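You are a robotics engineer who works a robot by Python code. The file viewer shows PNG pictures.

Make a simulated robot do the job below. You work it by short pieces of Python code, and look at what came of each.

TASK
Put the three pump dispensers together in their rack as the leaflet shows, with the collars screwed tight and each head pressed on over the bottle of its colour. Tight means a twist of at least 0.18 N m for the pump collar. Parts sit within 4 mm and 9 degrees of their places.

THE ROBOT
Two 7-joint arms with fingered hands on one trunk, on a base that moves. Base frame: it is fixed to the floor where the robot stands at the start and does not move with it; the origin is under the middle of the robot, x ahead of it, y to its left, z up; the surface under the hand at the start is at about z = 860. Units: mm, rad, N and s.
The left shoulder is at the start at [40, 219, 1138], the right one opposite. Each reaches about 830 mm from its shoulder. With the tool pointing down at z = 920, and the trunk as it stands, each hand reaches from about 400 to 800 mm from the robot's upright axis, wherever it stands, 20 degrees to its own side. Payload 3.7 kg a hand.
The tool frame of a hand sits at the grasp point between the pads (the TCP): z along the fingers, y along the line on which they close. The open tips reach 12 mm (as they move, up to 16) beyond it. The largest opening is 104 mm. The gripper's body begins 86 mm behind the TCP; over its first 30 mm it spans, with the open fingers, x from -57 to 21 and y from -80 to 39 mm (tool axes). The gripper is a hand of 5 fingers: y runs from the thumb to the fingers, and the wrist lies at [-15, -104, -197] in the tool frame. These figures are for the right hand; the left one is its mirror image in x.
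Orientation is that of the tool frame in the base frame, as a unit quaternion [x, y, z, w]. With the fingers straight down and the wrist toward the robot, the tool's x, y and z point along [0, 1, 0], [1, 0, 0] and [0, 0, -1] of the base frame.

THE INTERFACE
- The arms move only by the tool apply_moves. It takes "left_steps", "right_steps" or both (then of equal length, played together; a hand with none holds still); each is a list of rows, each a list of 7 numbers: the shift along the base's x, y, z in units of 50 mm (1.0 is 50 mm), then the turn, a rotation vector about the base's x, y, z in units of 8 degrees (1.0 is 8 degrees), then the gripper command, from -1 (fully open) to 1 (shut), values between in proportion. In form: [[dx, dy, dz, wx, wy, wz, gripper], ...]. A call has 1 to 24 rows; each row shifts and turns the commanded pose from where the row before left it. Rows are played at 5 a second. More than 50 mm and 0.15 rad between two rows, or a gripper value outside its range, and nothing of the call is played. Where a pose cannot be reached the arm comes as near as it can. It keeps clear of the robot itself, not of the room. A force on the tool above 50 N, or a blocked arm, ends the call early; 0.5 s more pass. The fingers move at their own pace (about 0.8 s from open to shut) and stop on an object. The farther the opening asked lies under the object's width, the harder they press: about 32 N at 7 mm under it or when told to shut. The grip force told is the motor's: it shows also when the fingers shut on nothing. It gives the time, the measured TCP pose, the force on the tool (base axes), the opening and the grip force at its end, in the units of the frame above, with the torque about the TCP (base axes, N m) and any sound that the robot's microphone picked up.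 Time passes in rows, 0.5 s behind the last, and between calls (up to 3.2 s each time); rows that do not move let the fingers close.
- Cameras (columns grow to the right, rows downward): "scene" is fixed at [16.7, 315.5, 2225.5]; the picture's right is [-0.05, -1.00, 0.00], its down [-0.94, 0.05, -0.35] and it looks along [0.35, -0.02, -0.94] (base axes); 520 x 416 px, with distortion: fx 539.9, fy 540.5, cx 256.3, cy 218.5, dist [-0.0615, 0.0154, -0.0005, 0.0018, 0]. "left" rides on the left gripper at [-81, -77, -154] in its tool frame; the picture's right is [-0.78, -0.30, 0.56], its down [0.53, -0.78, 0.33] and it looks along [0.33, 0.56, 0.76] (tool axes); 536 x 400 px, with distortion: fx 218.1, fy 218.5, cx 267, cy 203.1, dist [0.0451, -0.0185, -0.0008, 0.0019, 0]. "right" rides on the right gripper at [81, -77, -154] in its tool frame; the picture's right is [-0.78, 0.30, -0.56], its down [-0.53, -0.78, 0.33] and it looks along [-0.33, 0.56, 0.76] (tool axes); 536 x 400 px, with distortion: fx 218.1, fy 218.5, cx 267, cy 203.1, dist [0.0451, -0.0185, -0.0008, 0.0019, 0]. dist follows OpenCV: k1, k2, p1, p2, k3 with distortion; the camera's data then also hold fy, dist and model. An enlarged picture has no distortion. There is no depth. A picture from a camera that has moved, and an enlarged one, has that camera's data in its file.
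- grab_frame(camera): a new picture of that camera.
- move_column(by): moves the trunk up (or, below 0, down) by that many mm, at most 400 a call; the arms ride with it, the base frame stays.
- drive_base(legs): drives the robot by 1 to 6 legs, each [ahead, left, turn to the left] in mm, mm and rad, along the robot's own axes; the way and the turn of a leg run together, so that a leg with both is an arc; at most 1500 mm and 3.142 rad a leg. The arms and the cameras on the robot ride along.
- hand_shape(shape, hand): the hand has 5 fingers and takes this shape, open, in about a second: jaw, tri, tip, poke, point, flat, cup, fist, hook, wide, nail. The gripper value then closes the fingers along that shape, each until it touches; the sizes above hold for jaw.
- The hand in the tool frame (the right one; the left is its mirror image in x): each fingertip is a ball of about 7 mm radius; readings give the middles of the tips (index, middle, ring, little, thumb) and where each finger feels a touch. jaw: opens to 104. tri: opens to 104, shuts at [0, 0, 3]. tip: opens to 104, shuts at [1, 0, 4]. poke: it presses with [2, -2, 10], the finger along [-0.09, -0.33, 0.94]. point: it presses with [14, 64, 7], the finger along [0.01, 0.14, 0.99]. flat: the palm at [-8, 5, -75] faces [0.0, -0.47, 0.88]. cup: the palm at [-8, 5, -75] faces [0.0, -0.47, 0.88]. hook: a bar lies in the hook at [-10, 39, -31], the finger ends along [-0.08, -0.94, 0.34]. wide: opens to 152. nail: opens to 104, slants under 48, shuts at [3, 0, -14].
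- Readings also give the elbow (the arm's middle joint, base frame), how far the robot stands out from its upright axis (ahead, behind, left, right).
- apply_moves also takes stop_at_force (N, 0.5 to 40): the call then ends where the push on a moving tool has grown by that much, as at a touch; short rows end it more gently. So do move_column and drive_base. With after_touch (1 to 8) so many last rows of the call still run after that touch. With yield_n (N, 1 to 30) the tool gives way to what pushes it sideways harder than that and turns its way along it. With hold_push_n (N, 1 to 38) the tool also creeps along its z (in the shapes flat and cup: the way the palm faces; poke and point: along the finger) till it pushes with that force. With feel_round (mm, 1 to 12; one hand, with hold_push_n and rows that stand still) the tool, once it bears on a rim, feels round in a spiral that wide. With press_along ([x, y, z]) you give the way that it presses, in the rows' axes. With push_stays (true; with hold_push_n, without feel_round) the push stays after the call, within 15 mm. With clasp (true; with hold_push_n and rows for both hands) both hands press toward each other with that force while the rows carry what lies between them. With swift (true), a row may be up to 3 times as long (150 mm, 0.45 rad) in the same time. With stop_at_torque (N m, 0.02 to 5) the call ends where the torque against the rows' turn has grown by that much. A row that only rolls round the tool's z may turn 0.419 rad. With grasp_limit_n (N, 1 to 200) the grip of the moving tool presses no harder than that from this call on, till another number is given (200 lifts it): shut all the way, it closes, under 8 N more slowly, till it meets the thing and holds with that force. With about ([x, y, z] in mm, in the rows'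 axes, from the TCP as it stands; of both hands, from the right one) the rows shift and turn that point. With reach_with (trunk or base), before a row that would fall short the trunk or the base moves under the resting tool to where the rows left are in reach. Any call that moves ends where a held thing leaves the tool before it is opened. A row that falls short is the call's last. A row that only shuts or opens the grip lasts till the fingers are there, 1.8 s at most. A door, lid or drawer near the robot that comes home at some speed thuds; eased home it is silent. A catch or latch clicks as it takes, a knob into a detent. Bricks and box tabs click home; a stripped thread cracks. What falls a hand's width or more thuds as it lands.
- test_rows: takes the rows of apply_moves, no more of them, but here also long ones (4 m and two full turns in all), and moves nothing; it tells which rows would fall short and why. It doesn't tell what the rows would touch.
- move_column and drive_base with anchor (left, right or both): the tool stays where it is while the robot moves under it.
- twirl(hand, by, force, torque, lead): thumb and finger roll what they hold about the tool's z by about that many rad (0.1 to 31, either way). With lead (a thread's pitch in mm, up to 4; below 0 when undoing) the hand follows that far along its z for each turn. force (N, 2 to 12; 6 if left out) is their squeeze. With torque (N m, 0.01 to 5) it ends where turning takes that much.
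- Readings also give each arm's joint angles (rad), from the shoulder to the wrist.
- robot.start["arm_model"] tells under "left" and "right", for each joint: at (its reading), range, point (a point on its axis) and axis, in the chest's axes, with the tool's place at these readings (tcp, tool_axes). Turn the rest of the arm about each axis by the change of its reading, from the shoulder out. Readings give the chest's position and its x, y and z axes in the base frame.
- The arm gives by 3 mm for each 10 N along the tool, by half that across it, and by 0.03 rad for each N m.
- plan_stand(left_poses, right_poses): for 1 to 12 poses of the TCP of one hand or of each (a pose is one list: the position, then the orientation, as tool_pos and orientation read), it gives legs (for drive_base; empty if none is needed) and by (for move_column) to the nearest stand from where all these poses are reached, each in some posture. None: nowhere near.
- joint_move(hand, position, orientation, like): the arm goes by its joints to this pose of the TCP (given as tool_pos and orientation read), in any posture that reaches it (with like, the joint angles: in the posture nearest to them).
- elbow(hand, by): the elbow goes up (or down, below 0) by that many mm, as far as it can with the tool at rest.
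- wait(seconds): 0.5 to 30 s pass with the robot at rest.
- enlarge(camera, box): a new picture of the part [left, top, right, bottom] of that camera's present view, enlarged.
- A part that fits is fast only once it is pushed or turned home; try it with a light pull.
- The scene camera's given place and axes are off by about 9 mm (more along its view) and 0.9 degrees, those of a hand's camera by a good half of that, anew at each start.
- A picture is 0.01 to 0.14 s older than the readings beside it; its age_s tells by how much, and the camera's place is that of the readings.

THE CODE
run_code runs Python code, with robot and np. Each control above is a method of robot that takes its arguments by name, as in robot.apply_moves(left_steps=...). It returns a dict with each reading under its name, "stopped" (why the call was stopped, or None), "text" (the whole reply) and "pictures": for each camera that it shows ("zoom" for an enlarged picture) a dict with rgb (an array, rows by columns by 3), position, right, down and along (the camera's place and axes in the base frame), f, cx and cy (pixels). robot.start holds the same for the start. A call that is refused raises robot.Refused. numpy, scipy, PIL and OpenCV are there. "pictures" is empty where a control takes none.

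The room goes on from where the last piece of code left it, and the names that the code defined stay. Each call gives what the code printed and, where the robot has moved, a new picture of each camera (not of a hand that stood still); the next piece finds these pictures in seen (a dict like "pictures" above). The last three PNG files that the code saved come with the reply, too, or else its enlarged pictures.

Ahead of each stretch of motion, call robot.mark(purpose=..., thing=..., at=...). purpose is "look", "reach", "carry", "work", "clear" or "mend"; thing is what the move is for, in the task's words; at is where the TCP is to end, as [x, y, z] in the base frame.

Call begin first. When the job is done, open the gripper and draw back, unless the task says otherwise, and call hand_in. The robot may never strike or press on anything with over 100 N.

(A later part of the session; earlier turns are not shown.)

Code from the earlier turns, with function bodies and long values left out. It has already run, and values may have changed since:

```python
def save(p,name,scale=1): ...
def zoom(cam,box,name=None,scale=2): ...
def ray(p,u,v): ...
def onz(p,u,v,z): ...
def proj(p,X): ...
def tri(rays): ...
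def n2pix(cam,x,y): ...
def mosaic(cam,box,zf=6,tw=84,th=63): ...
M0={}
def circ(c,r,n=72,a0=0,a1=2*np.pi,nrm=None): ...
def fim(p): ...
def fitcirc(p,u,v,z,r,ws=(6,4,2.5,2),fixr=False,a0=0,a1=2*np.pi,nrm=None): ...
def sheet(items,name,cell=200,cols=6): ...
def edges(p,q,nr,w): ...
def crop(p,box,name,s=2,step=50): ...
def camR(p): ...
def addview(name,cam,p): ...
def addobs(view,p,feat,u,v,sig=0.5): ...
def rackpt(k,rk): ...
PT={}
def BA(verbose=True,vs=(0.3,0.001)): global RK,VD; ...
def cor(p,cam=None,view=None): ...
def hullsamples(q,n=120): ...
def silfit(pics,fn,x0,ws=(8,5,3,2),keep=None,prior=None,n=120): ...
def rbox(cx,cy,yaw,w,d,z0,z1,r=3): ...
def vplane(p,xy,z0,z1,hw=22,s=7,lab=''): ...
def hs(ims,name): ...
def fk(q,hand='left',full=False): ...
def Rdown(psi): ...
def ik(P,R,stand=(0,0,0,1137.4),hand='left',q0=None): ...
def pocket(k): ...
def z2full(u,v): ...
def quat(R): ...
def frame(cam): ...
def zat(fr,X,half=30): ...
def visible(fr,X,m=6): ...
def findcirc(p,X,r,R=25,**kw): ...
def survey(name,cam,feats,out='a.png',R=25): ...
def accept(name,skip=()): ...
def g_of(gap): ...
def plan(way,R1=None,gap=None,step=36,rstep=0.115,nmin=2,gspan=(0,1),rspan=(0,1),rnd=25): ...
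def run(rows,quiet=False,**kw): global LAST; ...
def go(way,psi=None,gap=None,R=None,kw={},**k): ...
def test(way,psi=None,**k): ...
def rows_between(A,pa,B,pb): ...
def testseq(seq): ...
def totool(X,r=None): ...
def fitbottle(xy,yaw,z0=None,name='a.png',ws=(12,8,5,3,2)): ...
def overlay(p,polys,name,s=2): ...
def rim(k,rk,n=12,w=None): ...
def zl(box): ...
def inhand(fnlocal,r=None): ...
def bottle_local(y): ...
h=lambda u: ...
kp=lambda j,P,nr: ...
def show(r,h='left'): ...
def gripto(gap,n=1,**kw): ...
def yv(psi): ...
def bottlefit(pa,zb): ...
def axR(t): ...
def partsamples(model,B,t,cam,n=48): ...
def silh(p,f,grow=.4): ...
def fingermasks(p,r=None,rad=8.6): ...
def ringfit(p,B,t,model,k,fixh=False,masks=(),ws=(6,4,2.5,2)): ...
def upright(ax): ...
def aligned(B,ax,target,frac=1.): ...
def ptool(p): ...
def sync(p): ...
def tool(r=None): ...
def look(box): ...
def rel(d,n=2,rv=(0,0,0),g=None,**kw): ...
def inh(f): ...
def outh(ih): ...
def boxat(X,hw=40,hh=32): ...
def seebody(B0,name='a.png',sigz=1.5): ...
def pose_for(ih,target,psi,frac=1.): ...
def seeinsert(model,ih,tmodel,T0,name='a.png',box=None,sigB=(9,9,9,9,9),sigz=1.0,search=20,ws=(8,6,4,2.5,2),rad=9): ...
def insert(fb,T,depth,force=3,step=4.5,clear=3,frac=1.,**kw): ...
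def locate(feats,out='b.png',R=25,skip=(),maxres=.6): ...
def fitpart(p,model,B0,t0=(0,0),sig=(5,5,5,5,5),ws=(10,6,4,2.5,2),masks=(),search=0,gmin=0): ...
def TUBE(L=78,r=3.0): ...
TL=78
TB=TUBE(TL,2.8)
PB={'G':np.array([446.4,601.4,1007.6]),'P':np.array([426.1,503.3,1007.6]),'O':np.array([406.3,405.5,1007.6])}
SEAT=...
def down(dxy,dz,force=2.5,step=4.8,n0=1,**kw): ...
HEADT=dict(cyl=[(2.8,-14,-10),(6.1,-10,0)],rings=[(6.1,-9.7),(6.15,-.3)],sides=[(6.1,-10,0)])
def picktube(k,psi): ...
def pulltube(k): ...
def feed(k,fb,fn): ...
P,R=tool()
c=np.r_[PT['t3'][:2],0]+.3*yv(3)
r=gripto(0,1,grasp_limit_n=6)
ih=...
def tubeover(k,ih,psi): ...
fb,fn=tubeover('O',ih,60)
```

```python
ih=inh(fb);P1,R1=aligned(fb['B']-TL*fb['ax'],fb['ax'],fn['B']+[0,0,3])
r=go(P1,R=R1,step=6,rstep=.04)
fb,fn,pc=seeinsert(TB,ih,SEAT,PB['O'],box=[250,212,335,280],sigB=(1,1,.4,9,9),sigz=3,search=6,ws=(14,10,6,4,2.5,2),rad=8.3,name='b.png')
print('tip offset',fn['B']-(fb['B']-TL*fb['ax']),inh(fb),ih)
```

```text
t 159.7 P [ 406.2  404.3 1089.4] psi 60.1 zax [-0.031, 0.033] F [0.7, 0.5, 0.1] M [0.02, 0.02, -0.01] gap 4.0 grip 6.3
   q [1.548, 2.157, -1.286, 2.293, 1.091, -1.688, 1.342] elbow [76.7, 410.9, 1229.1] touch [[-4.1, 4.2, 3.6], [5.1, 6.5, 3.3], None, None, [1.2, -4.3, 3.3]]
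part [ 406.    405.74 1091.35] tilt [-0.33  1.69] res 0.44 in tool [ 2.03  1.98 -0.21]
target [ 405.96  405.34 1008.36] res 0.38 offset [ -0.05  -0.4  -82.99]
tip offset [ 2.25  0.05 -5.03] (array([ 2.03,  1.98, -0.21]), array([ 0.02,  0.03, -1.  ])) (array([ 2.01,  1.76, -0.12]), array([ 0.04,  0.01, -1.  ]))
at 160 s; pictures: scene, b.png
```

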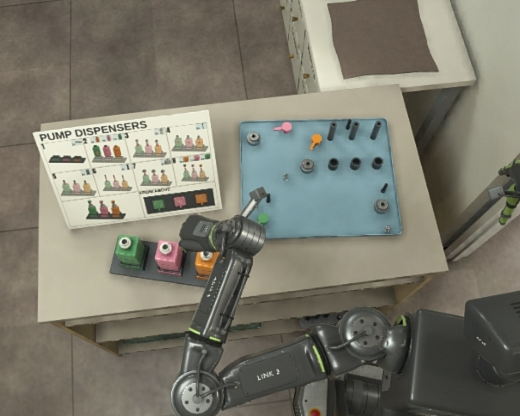

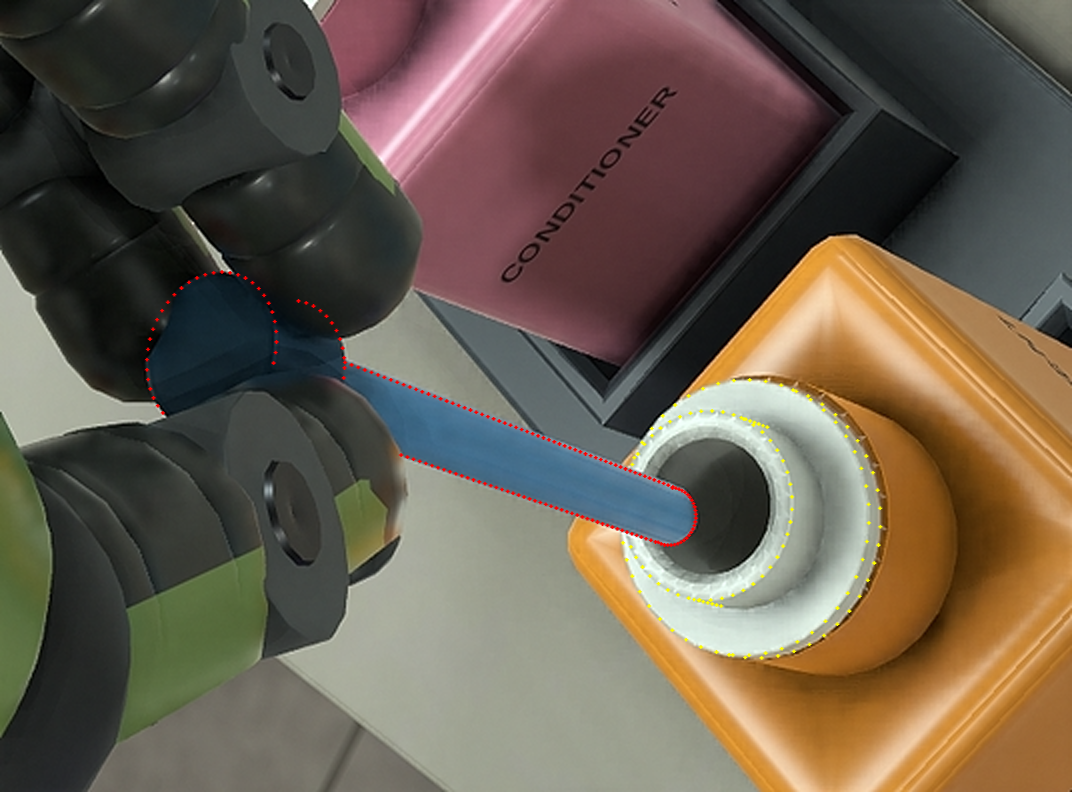

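```python
ih=inh(fb);f2=dict(fb);f2['B']=fb['B']-TL*.65*fb['ax']
r=insert(f2,fn['B']+[0,0,TL*.35],TL-13,force=2.5,step=4.8,clear=1,frac=.5)
fb,fn,pc=seeinsert(HEADT,ih,SEAT,PB['O'],box=[245,212,317,270],sigB=(1,1,.4,.5,.5),sigz=2,search=6,ws=(4,2.5,2),rad=8.3)
```

```text
t 163.1 P [ 406.8  402.7 1020.4] psi 60.0 zax [-0.02, 0.034] F [0.4, -0.9, 0.6] M [-0.01, 0.0, -0.01] gap 4.0 grip 5.8
   q [1.463, 2.187, -1.471, 2.327, 0.958, -1.494, 1.473] elbow [68.7, 407.0, 1228.6] touch [[-4.4, 4.5, 1.9], [5.3, 5.9, 3.2], None, None, [1.0, -3.8, 3.0]]
went in by 65.6
part [ 406.46  406.1  1021.48] tilt [-0.42  1.14] res 0.39 in tool [ 2.05  2.06 -0.23]
target [ 405.98  405.22 1008.21] res 0.17 offset [ -0.48  -0.89 -13.27]
at 163 s; pictures: scene, left, a.png
```

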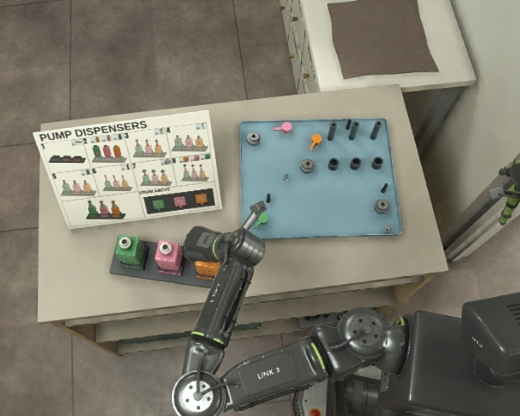

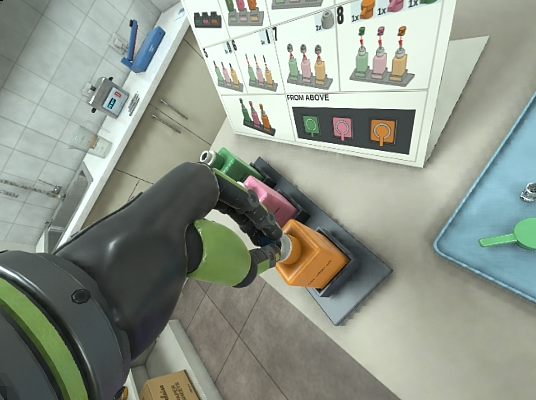

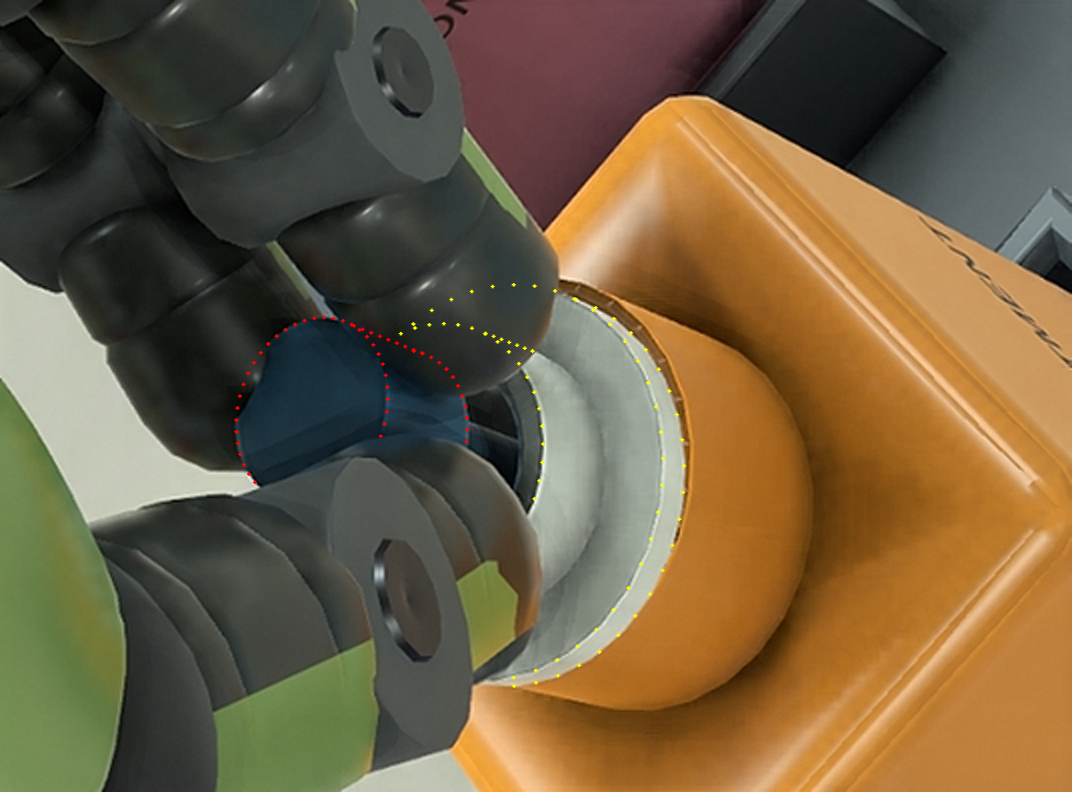

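```python
r=down([-.6,-.4],4,force=2,step=2)
robot.mark(purpose='clear',thing='dip tube',at=[406,405,1045])
r=gripto(24,1)
pc=look([245,212,317,270]);save(pc,'a.png',1)
# springs in the scene camera
frs=frame('scene');items=[]
for k,X in dict(s1=(574,279,878),s2=(656,192,878),s3=(494,-71,878)).items():
    p=zat(frs,np.array(X,float),33);items.append((p,proj(cor(p),circ(X,14)),k))
sheet(items,'b.png',300,3)
```

```text
t 164.3 P [ 407.4  402.4 1017. ] psi 60.1 zax [-0.022, 0.035] F [0.3, 0.5, 1.7] M [0.0, 0.01, 0.0] gap 4.0 grip 5.8
   q [1.459, 2.187, -1.485, 2.327, 0.948, -1.485, 1.48] elbow [68.7, 407.0, 1228.6] touch [[-4.5, 4.3, 3.4], [6.0, 6.2, 5.0], None, None, [0.8, -3.8, 3.6]]
    ["stopped in row 2 (left hand): the force on the tool changed by as much as was asked; the commanded pose now lies on the row's line, as far along as the tool got"]
t 165.6 P [ 406.9  402.1 1016.6] psi 60.1 zax [-0.023, 0.031] F [-0.2, -0.7, 0.0] M [0.03, -0.01, 0.02] gap 25.9 grip 0.1
   q [1.459, 2.189, -1.487, 2.328, 0.948, -1.484, 1.482] elbow [68.3, 403.2, 1231.7] touch None
at 166 s; pictures: scene, left, a.png, b.png
```

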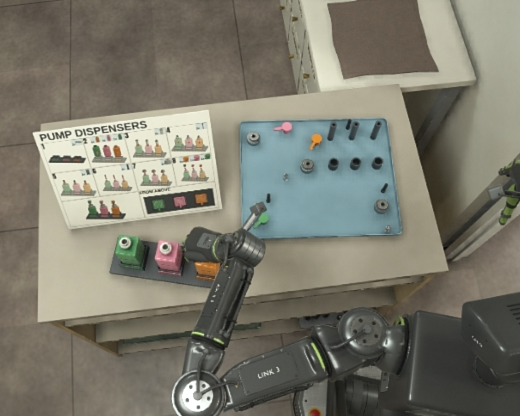

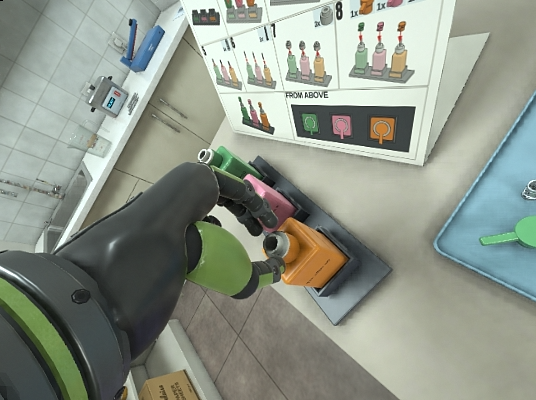

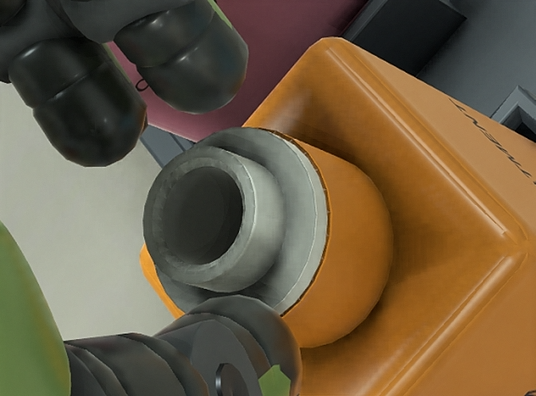

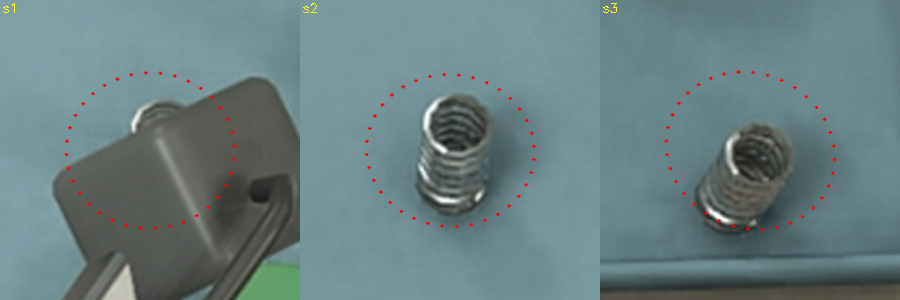

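```python
C0={c:cor(M0[c],view=c+'0' if c!='scene' else None) for c in M0}
def cyl(x,y,r,z0,z1): return np.vstack([circ([x,y,z0],r,32),circ([x,y,z1],r,32)])
ZT=864.3;items=[]
for k,xy,cams in(('s1',(574,278),['scene','left','right']),('s2',(656,191),['scene','left']),('s3',(492,-72),['scene','right'])):
    pics=[C0[c] for c in cams]
    x,qs,e=silfit(pics,lambda y:cyl(y[0],y[1],y[2],ZT+.5,y[3]),[*xy,5.7,891],ws=(14,9,6,4,3),prior=[5,5,.2,3]);print(k,x,e);PT[k]=np.r_[x[:2],ZT]
    items+=[(p,q,k) for p,q in zip(pics,qs)]
sheet(items,'a.png',260,4)
```

```text
s1 [573.82 276.8    4.67 887.08] 0.5351914589911999
s2 [657.74 190.91   4.54 885.11] 0.6497468643878297
s3 [490.45 -71.05   5.32 885.43] 0.7800954617268776
at 166 s; pictures: a.png
```

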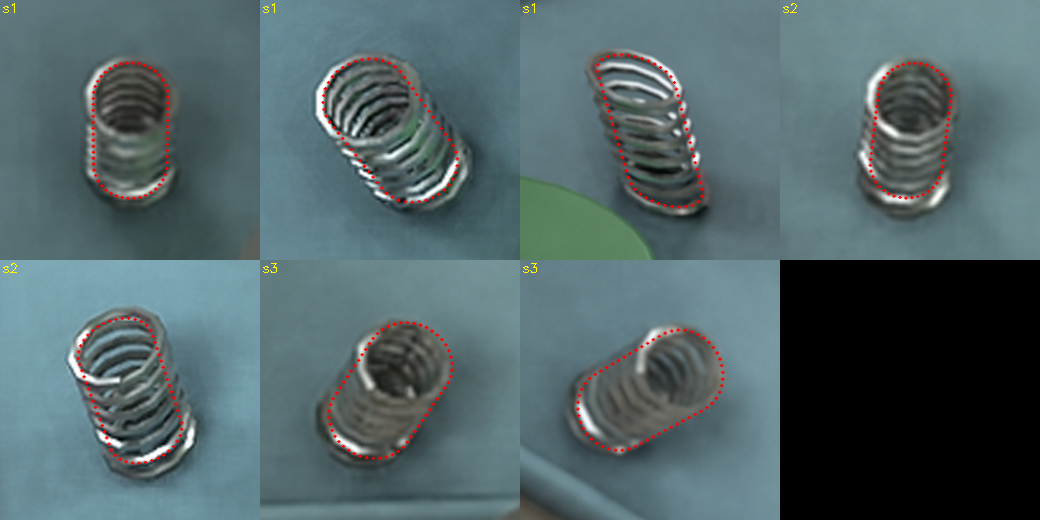

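```python
PT['s1']=np.array([573.5,276.8,ZT]);PT['s2']=np.array([657.3,191.3,ZT]);PT['s3']=np.array([490,-70.7,ZT])
robot.mark(purpose='reach',thing='spring',at=[574,277,887])
P,R=tool();c=np.r_[PT['s1'][:2],0]
r=go([P+[0,0,24],c+[-50,40,1020],c+[0,0,960],c+[0,0,908]],62,gap=24,rnd=[12,50,25],rspan=(.06,.85))
vn=locate(['p1','c2','hG','hO','c1'])
def zv(box,vn):
    return cor(zl(box),view=vn)
pc=zv(boxat(PT['s1']+[0,0,12],36,28),vn)
def springov(B,ax=(0,0,1),H=23,r=5.7): return [circ(np.array(B)+H*np.array(ax),r,36,nrm=ax),circ(B,r,36,nrm=ax)]
overlay(pc,springov(PT['s1']),'a.png')
```

```text
t 168.2 P [571.6 276.7 908.7] psi 61.6 zax [0.006, 0.0] F [-0.2, 0.4, -0.6] M [0.0, 0.01, -0.01] gap 25.4 grip 0.1
   q [1.143, 1.407, -1.477, 1.96, 0.766, -1.545, 2.005] elbow [300.5, 385.2, 1192.9] touch None
p1 d [-0.14 -1.58] r 4.78 e 0.28
hG d [-0.49 -0.92] r 13.45 e 0.23
c1 d [ 1.91 -0.83] r 5.81 e 0.17
left25 skipped [] view shift [-0.16 -0.2   2.1 ] [-0.04 -0.03  0.01] tool [572.12 277.49 908.52]
at 168 s; pictures: scene, left, b.png, a.png
```

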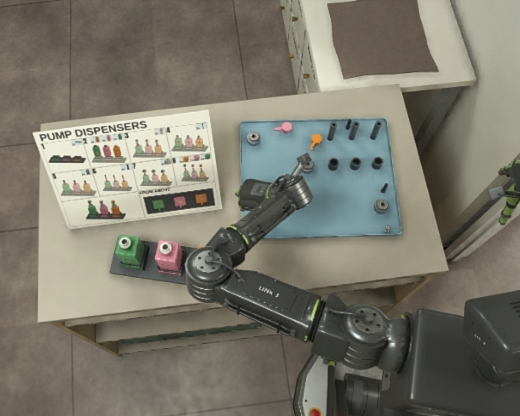

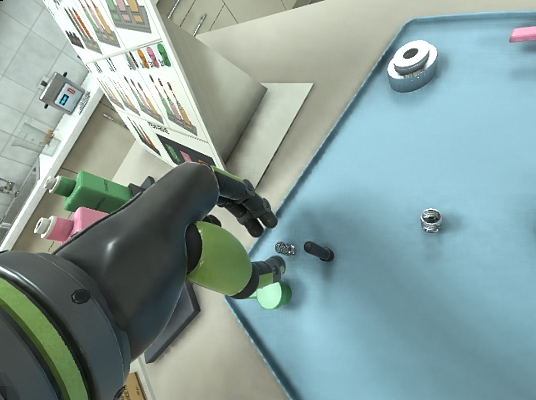

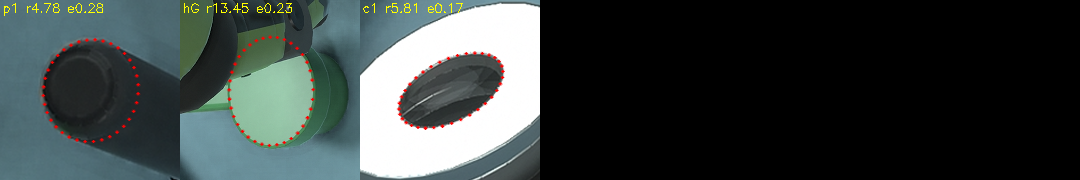

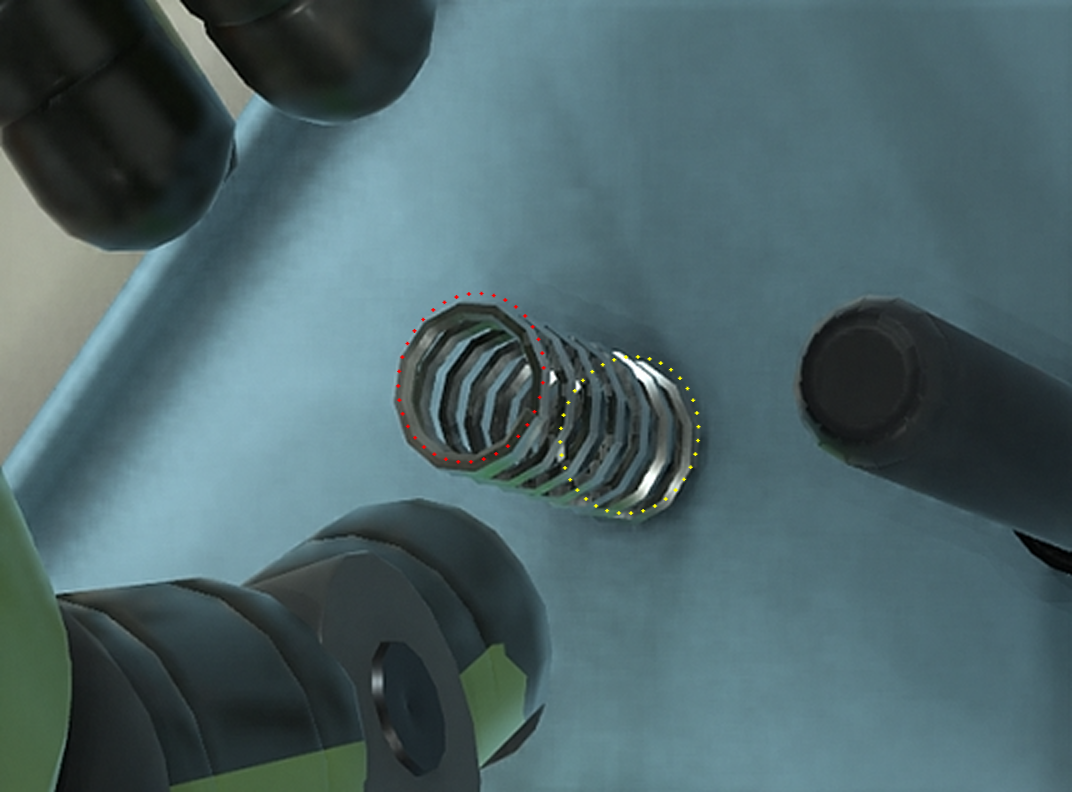

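```python
T=onz(pc,h(469),h(386),ZT+23);print(T)
r=go([T[0]+.3*yv(62)[0],T[1]+.3*yv(62)[1],886],62,step=10)
r=gripto(0,2,grasp_limit_n=4)
pc=look([245,212,317,270]);overlay(pc,springov(np.r_[T[:2],ZT]),'a.png')
```

```text
[572.98 276.42 887.3 ]
t 169.4 P [573.7 276.5 885.4] psi 62.0 zax [0.004, -0.001] F [-0.5, -0.3, -0.2] M [0.01, -0.01, 0.01] gap 25.4 grip 0.1
   q [1.103, 1.372, -1.494, 1.916, 0.74, -1.508, 2.044] elbow [308.5, 378.9, 1181.7] touch None
t 170.9 P [573.8 276.7 885.8] psi 62.0 zax [0.004, -0.001] F [-0.4, 0.9, 0.7] M [-0.05, -0.01, 0.0] gap 2.9 grip 2.6
   q [1.103, 1.372, -1.494, 1.916, 0.74, -1.508, 2.042] elbow [308.5, 378.9, 1181.7] touch [[-3.5, 4.1, 4.2], [4.9, 4.0, 3.4], None, None, [0.4, -5.1, 3.9]]
at 171 s; pictures: scene, left, a.png
```

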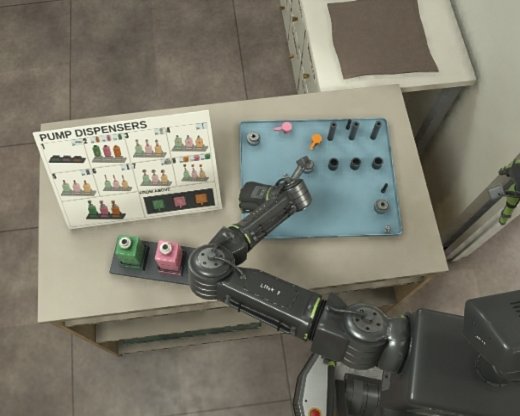

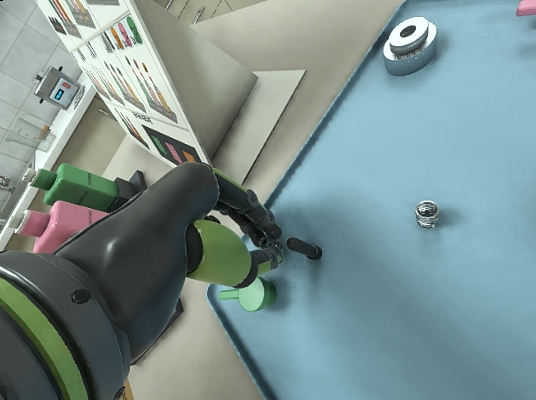

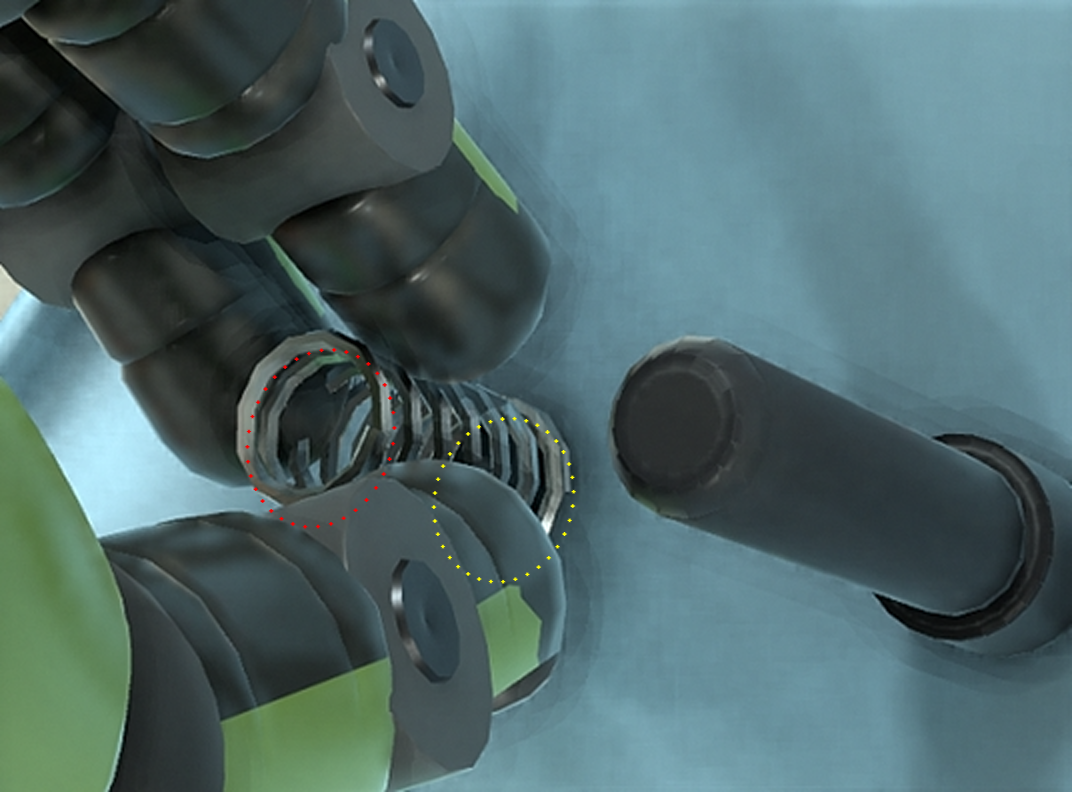

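```python
def pixtool(pc,u,v,zt):
    P,R=tool();o,d=ray(pc,u,v);ot=(o-P)@R;dt=d@R;return ot+dt*(zt-ot[2])/dt[2]
st=pixtool(pc,h(313),h(419),-1.5);sb=pixtool(pc,h(499),h(481),21.5);print(st,sb)
ih=(sb,(st-sb)/np.linalg.norm(st-sb))
def springover(k,ih,psi,via):
    robot.mark(purpose='carry',thing='spring',at=[*PB[k][:2].round().tolist(),1019])
    P,R=tool();P1,R1=pose_for(ih,PB[k]+[0,0,5],psi)
    b=P1+(np.r_[via[:2],P1[2]]-P1)/np.linalg.norm(np.r_[via[:2],P1[2]]-P1)*60;b[2]=P1[2]+18
    r=go([P+[0,0,70],via,b,P1+[0,0,15],P1],R=R1,rnd=[25,50,25,8],rspan=(.1,.85))
    return seespring(k,ih)
def seespring(k,ih):
    pc=look([245,212,317,270]);fm=fingermasks(pc,rad=8.3);B,t=outh(ih);ax=axR(t)[:,2]
    fs=dict(B=B,t=t,ax=ax,model=dict(cyl=[(5.7,0,23)]))
    fn=fitpart(pc,SEAT,PB[k],sig=(5,5,3,.05,.05),masks=fm+silh(pc,fs,1.2),search=40,ws=(6,4,2.5,2))
    print('target',fn['B'],'res %.2f'%fn['res'],'offset',fn['B']-B,'tilt',t);overlay(pc,springov(B,ax)+[fn['q']],'a.png');return fs,fn,pc
fs,fn,pc=springover('G',ih,65,np.array([545,345,1045.]))
```

```text
[ 1.13  0.66 -1.5 ] [ 0.93  0.57 21.5 ]
t 174.4 P [ 447.2  600.8 1035.7] psi 64.9 zax [-0.01, 0.012] F [-0.5, -0.1, -1.0] M [0.04, 0.01, -0.04] gap 2.7 grip 4.1
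   q [1.344, 2.056, -1.419, 1.543, 1.126, -1.143, 1.014] elbow [110.8, 414.4, 1245.6] touch [[-5.6, 2.7, 3.5], [4.9, 3.5, 3.8], None, None, [-0.3, -5.8, 3.6]]
target [ 444.96  600.6  1008.42] res 0.24 offset [-0.03 -0.23 -5.28] tilt (np.float64(0.26759017354765413), np.float64(0.24292326727476674))
at 174 s; pictures: scene, left, a.png
```

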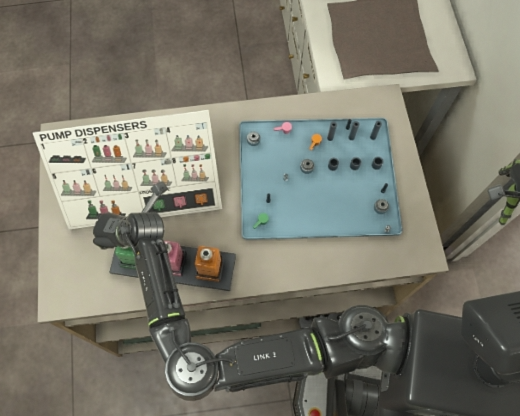

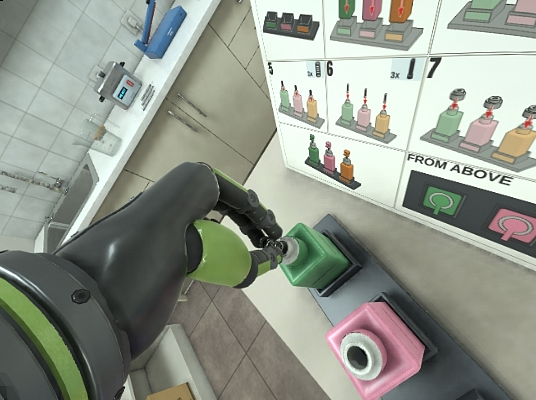

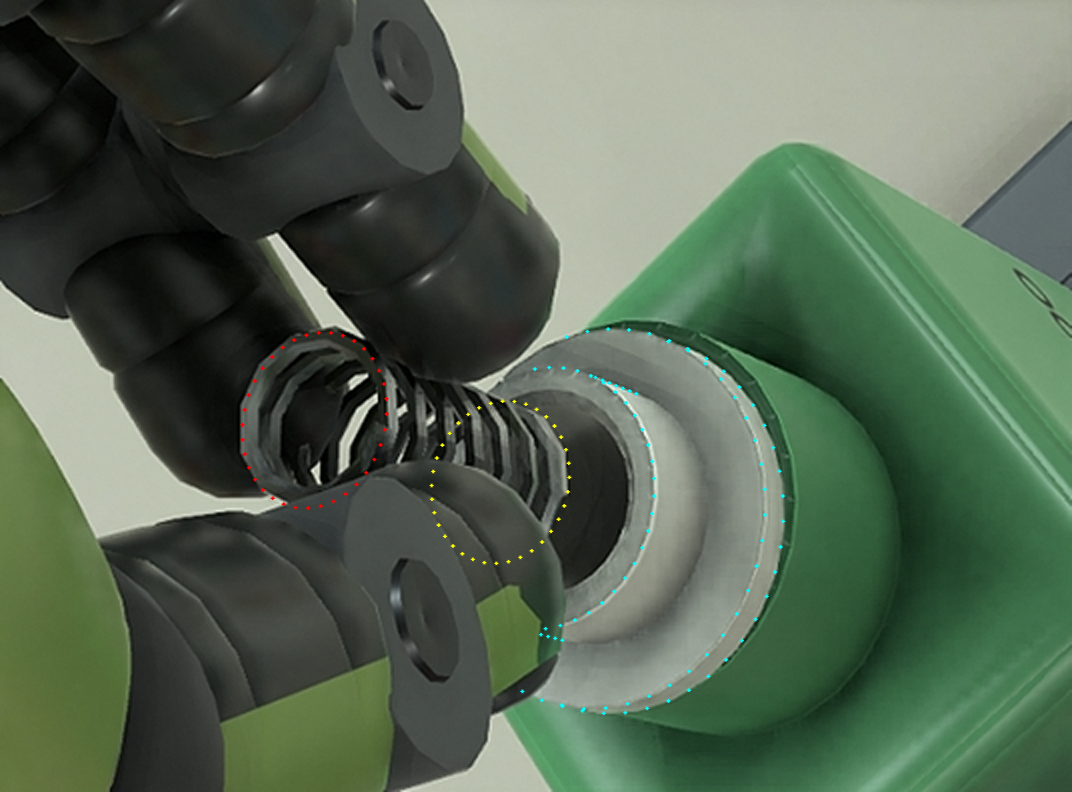

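```python
zoom('left',boxat(PB['P'],36,28),'b.png',1)
d=fn['B']-fs['B']
r=down(d[:2],-d[2]+12,force=2,step=3)
pc=look([245,212,317,270]);save(pc,'a.png',2)
```

```text
t 175.9 P [ 446.6  599.9 1017.9] psi 65.0 zax [-0.01, 0.01] F [-0.6, 0.0, 1.3] M [0.01, 0.02, 0.01] gap 2.8 grip 4.7
   q [1.342, 2.051, -1.471, 1.545, 1.112, -1.1, 1.047] elbow [110.1, 418.2, 1245.0] touch [[-4.7, 3.1, 4.0], [6.1, 3.2, 5.5], None, None, [0.0, -5.9, 3.2]]
at 176 s; pictures: scene, left, b.png, a.png
```

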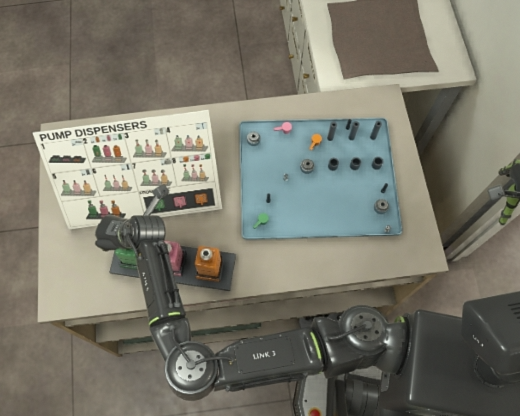

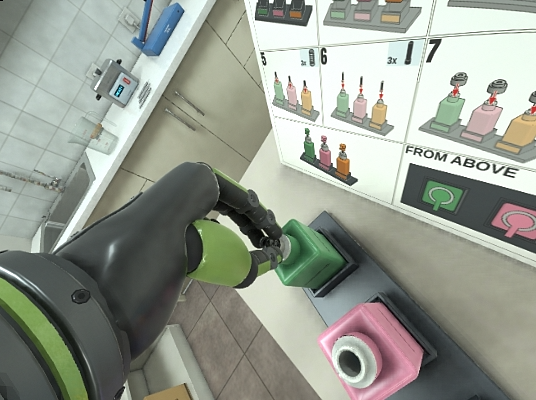

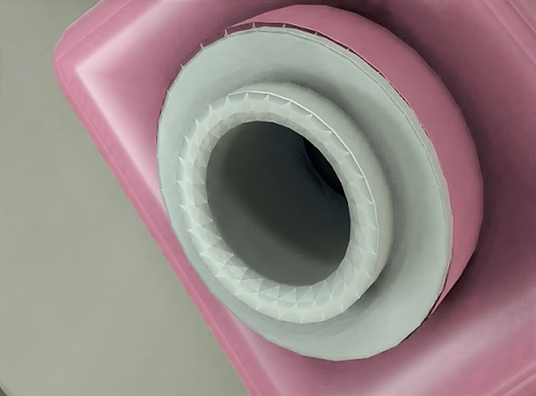

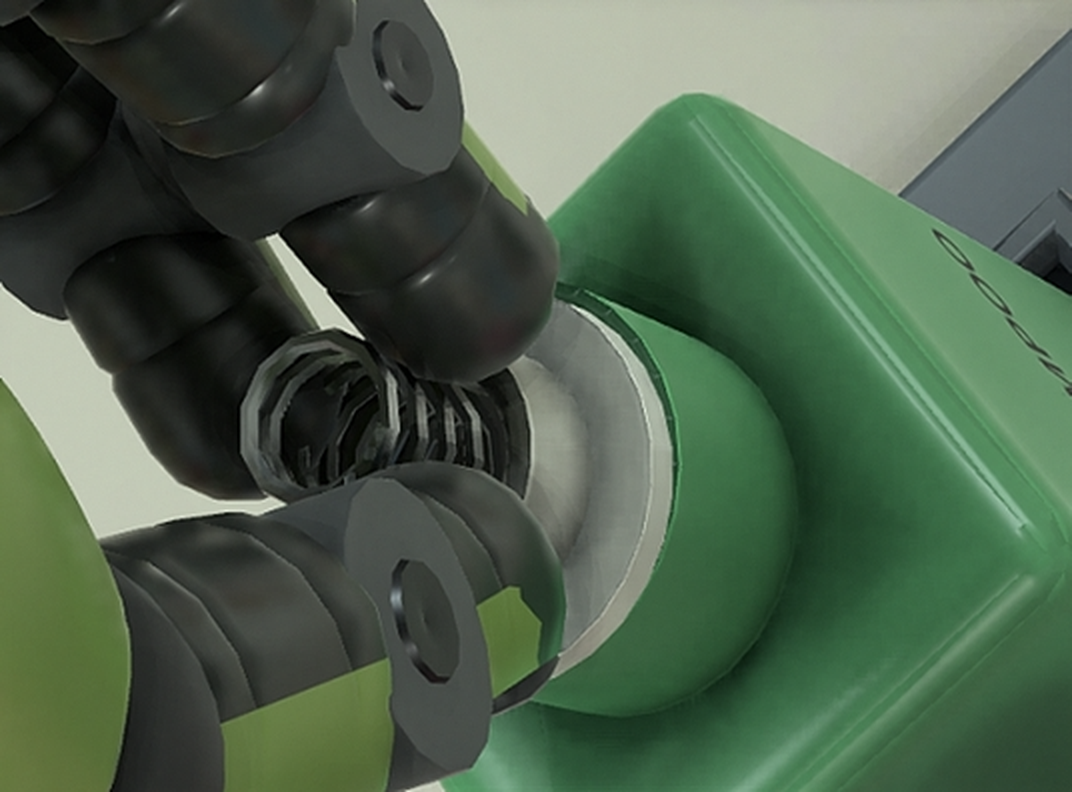

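```python
robot.mark(purpose='clear',thing='spring',at=[446,601,1045])
r=gripto(24,1,quiet=True)
pc=look([245,212,317,270]);save(pc,'c.png',1)
robot.mark(purpose='reach',thing='spring',at=[657,191,886])
P,R=tool();c=np.r_[PT['s2'][:2],0]
r=go([P+[0,0,28],[530,390,1040],c+[-15,25,975],c+[0,0,940],c+[0,0,908]],45,gap=24,rnd=[12,60,30,15],rspan=(.06,.85))
vn=locate(['p1','c2','hO','c1','hP'])
pc=zv(boxat(PT['s2']+[0,0,12],36,28),vn);overlay(pc,springov(PT['s2']),'a.png')
```

```text
t 181.3 P [654.  190.6 909.6] psi 45.2 zax [-0.002, -0.004] F [0.3, -0.2, -0.4] M [-0.03, -0.02, 0.01] gap 24.6 grip 0.1
   q [1.155, 1.127, -1.395, 1.742, 0.719, -1.487, 1.745] elbow [366.2, 336.5, 1161.4] touch None
p1 d [0.46 0.31] r 4.40 e 0.39
c2 d [ 0.58 -0.51] r 5.58 e 0.16
hO d [ 0.22 -0.39] r 13.89 e 0.22
c1 d [ 0.18 -0.98] r 5.56 e 0.16
hP d [ 0.15 -0.59] r 13.92 e 0.21
left26 skipped [] view shift [-0.73  0.47 -0.21] [ 0.04  0.02 -0.04] tool [655.27 190.97 909.63]
at 181 s; pictures: scene, left, c.png, b.png, a.png
```

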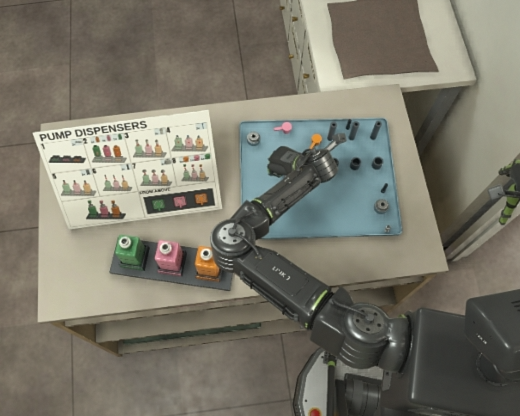

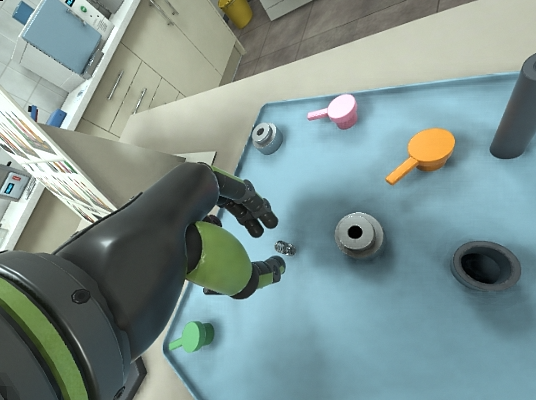

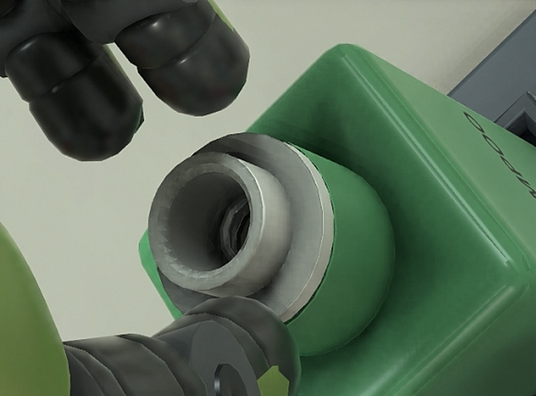

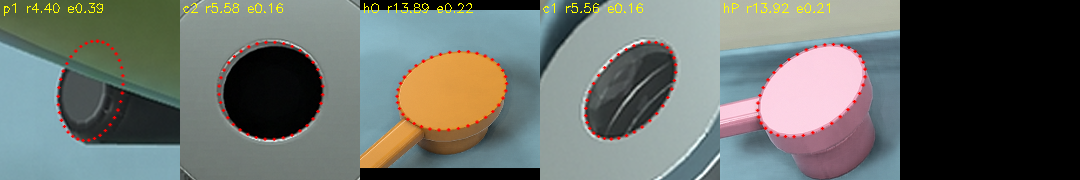

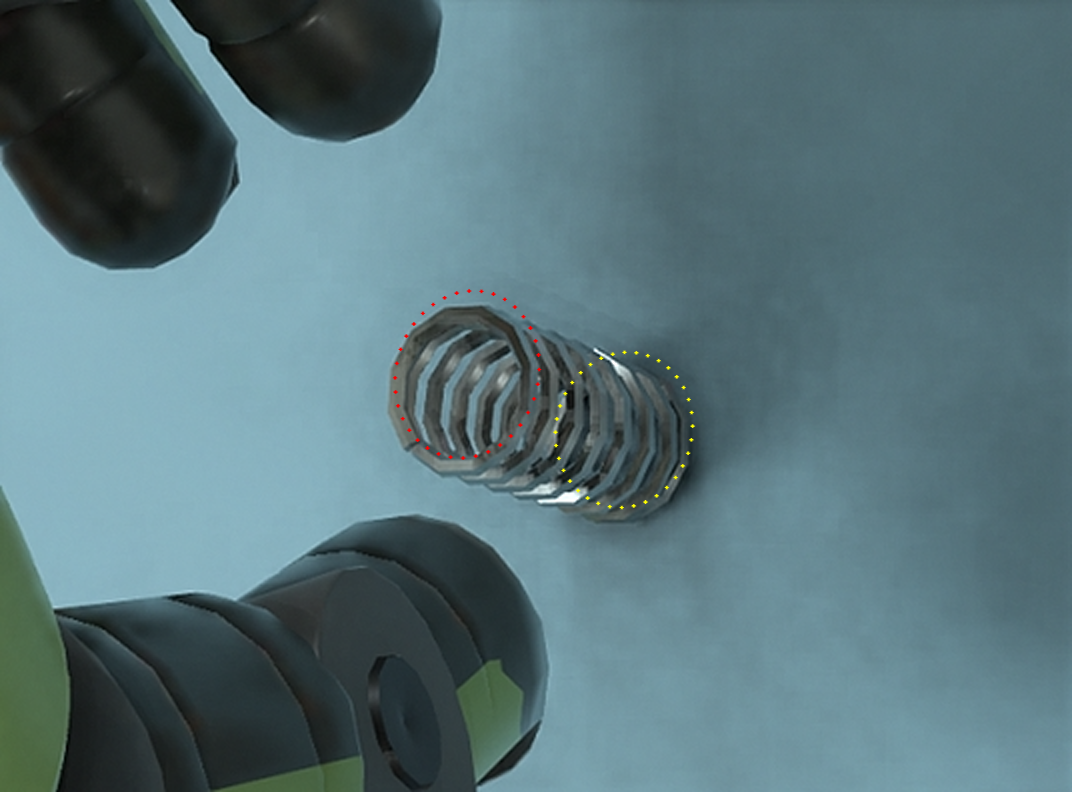

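```python
def pickspring(T,psi):
    r=go([T[0]-.3*yv(psi)[0],T[1]-.3*yv(psi)[1],886],psi,step=10)
    r=gripto(0,2,grasp_limit_n=4)
    pc=look([245,212,317,270]);overlay(pc,springov(inhand(sb),tool()[1]@ih0[1]),'a.png');return pc
ih0=ih
T=onz(pc,h(461),h(391),ZT+23);print(T)
pc=pickspring(T,45)
```

```text
[656.06 191.19 887.3 ]
t 182.3 P [656.4 190.7 886.4] psi 45.1 zax [-0.006, 0.0] F [0.4, 0.1, -0.5] M [0.03, 0.0, 0.01] gap 24.6 grip 0.0
   q [1.114, 1.103, -1.407, 1.703, 0.684, -1.449, 1.766] elbow [370.6, 330.5, 1153.4] touch None
t 183.8 P [656.4 190.5 886. ] psi 45.1 zax [-0.002, 0.001] F [-0.1, -0.4, -0.2] M [0.0, 0.01, -0.01] gap 3.3 grip 2.2
   q [1.114, 1.103, -1.408, 1.702, 0.682, -1.449, 1.766] elbow [370.6, 330.5, 1153.4] touch [[-3.4, 4.3, 4.2], [4.9, 2.9, 3.3], None, None, [-0.1, -6.1, 2.0]]
at 184 s; pictures: scene, left, a.png
```

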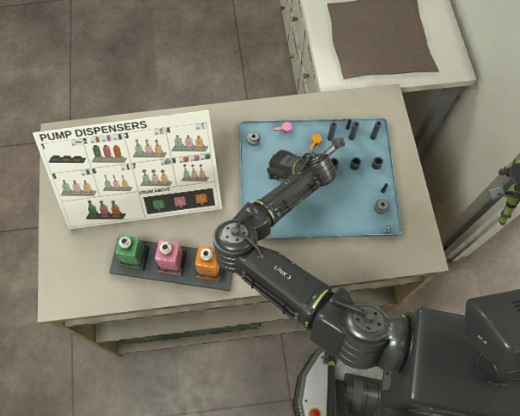

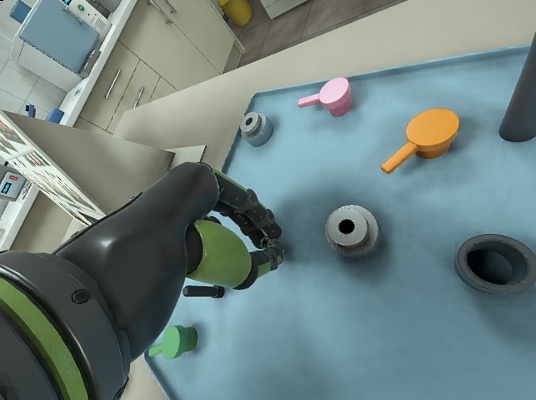

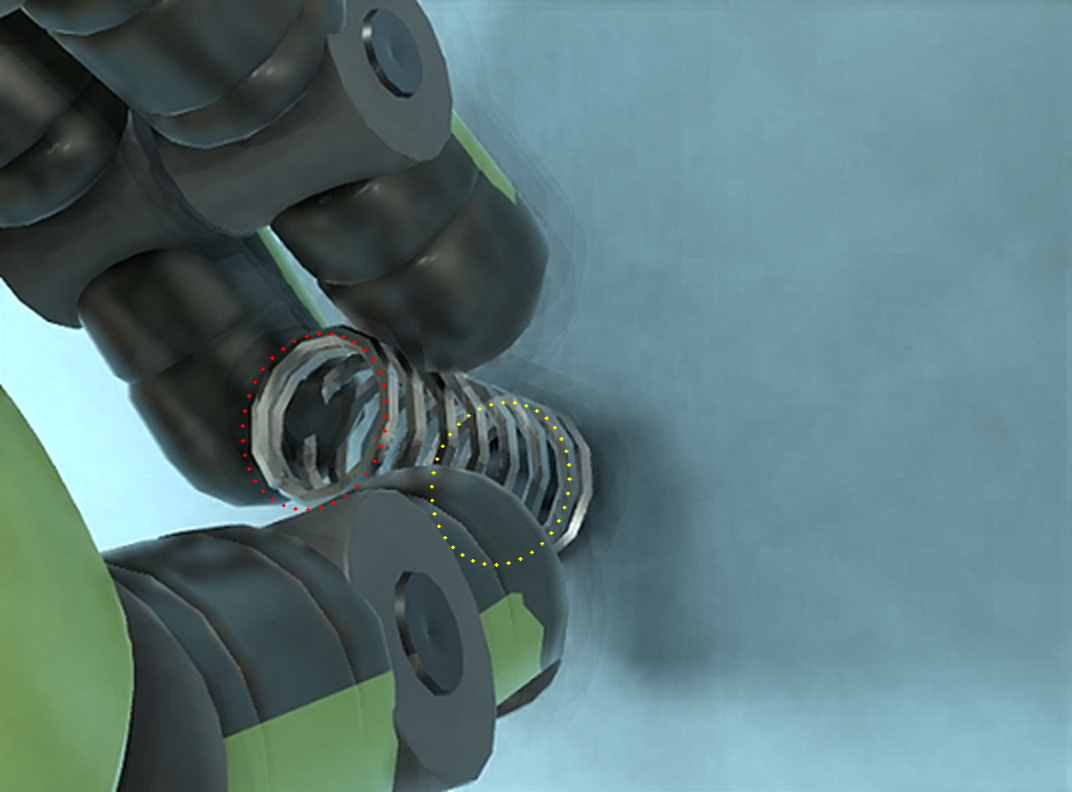

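```python
def springih(pc,top,bot,zt=-1.3):
    st=pixtool(pc,h(top[0]),h(top[1]),zt);sb=pixtool(pc,h(bot[0]),h(bot[1]),zt+23);print(st,sb);return (sb,(st-sb)/np.linalg.norm(st-sb))
ih=springih(pc,(322,414),(524,482))
fs,fn,pc=springover('P',ih,65,np.array([580,295,1045.]))
```

```text
[ 0.49  0.82 -1.3 ] [-0.78 -0.26 21.7 ]
t 187.5 P [ 427.   501.8 1033.9] psi 64.5 zax [-0.03, 0.068] F [0.5, -0.2, 0.5] M [0.01, 0.03, -0.03] gap 3.0 grip 3.2
   q [1.344, 2.152, -1.445, 1.993, 0.963, -1.311, 1.34] elbow [82.8, 410.0, 1258.4] touch [[-4.7, 4.9, 4.1], [5.5, 2.9, 4.3], None, None, [0.3, -5.7, 3.6]]
target [ 426.82  502.26 1007.7 ] res 0.27 offset [-0.06 -0.47 -3.4 ] tilt (np.float64(0.09371984303760557), np.float64(0.14844713619458158))
at 187 s; pictures: scene, left, a.png
```

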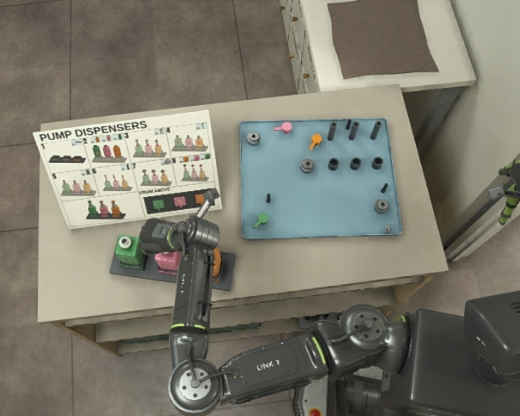

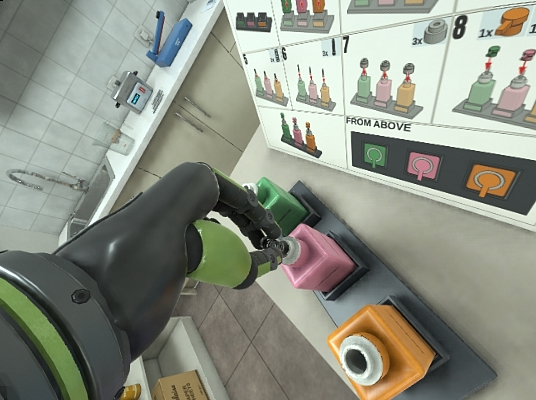

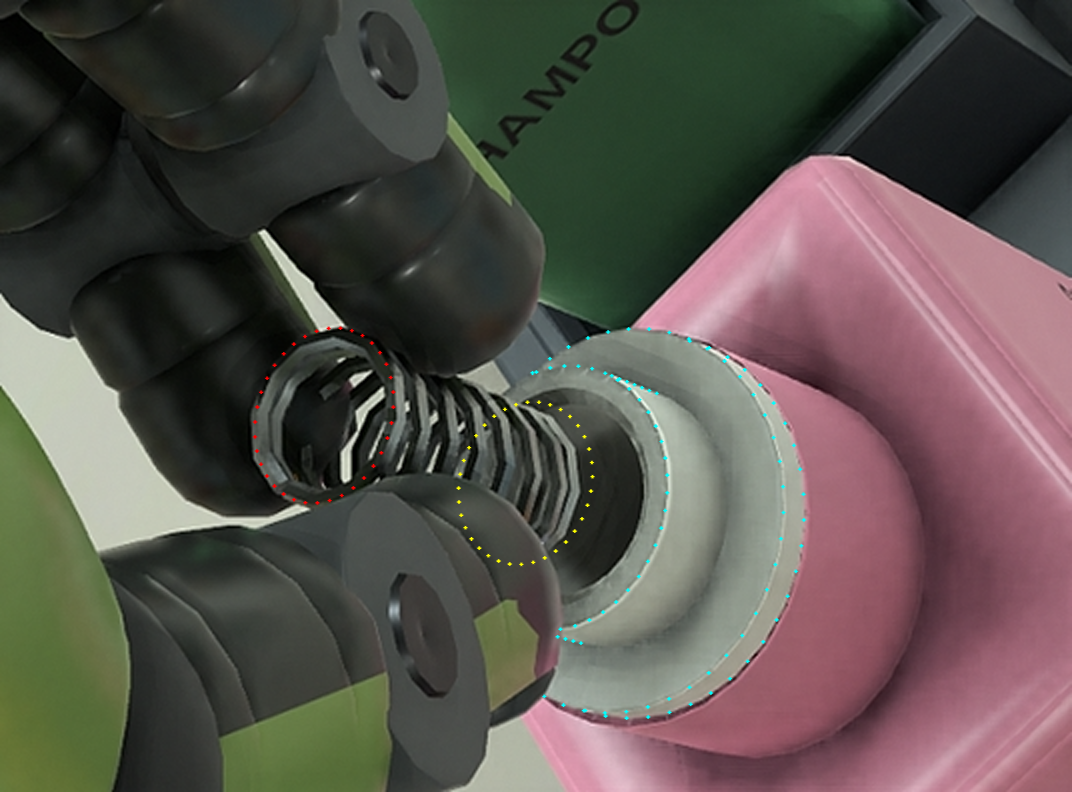

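```python
ih=springih(pc,(321,415),(513,485));B,t=outh(ih);fs=dict(B=B,t=t,ax=axR(t)[:,2]);print(t,fn['B']-B)
zoom('left',boxat(PB['O'],36,28),'b.png',1)
r=insert(fs,fn['B'],12,force=2,step=3,clear=1.5,frac=.7)
pc=look([245,212,317,270]);save(pc,'a.png',1)
```

```text
[ 0.58  0.8  -1.3 ] [ 0.1  -0.03 21.7 ]
(np.float64(1.4914039826699468), np.float64(1.6459688062216609)) [ 0.64 -1.05 -3.46]
t 189.1 P [ 426.6  501.1 1019.4] psi 64.5 zax [-0.004, 0.048] F [1.0, 0.1, 0.7] M [0.02, -0.02, -0.01] gap 3.1 grip 3.5
   q [1.354, 2.166, -1.504, 1.997, 0.946, -1.244, 1.377] elbow [77.0, 405.5, 1255.3] touch [[-4.0, 4.0, 3.9], [6.3, 3.7, 5.9], None, None, [0.0, -5.5, 2.4]]
went in by 10.0
at 189 s; pictures: scene, left, b.png, a.png
```

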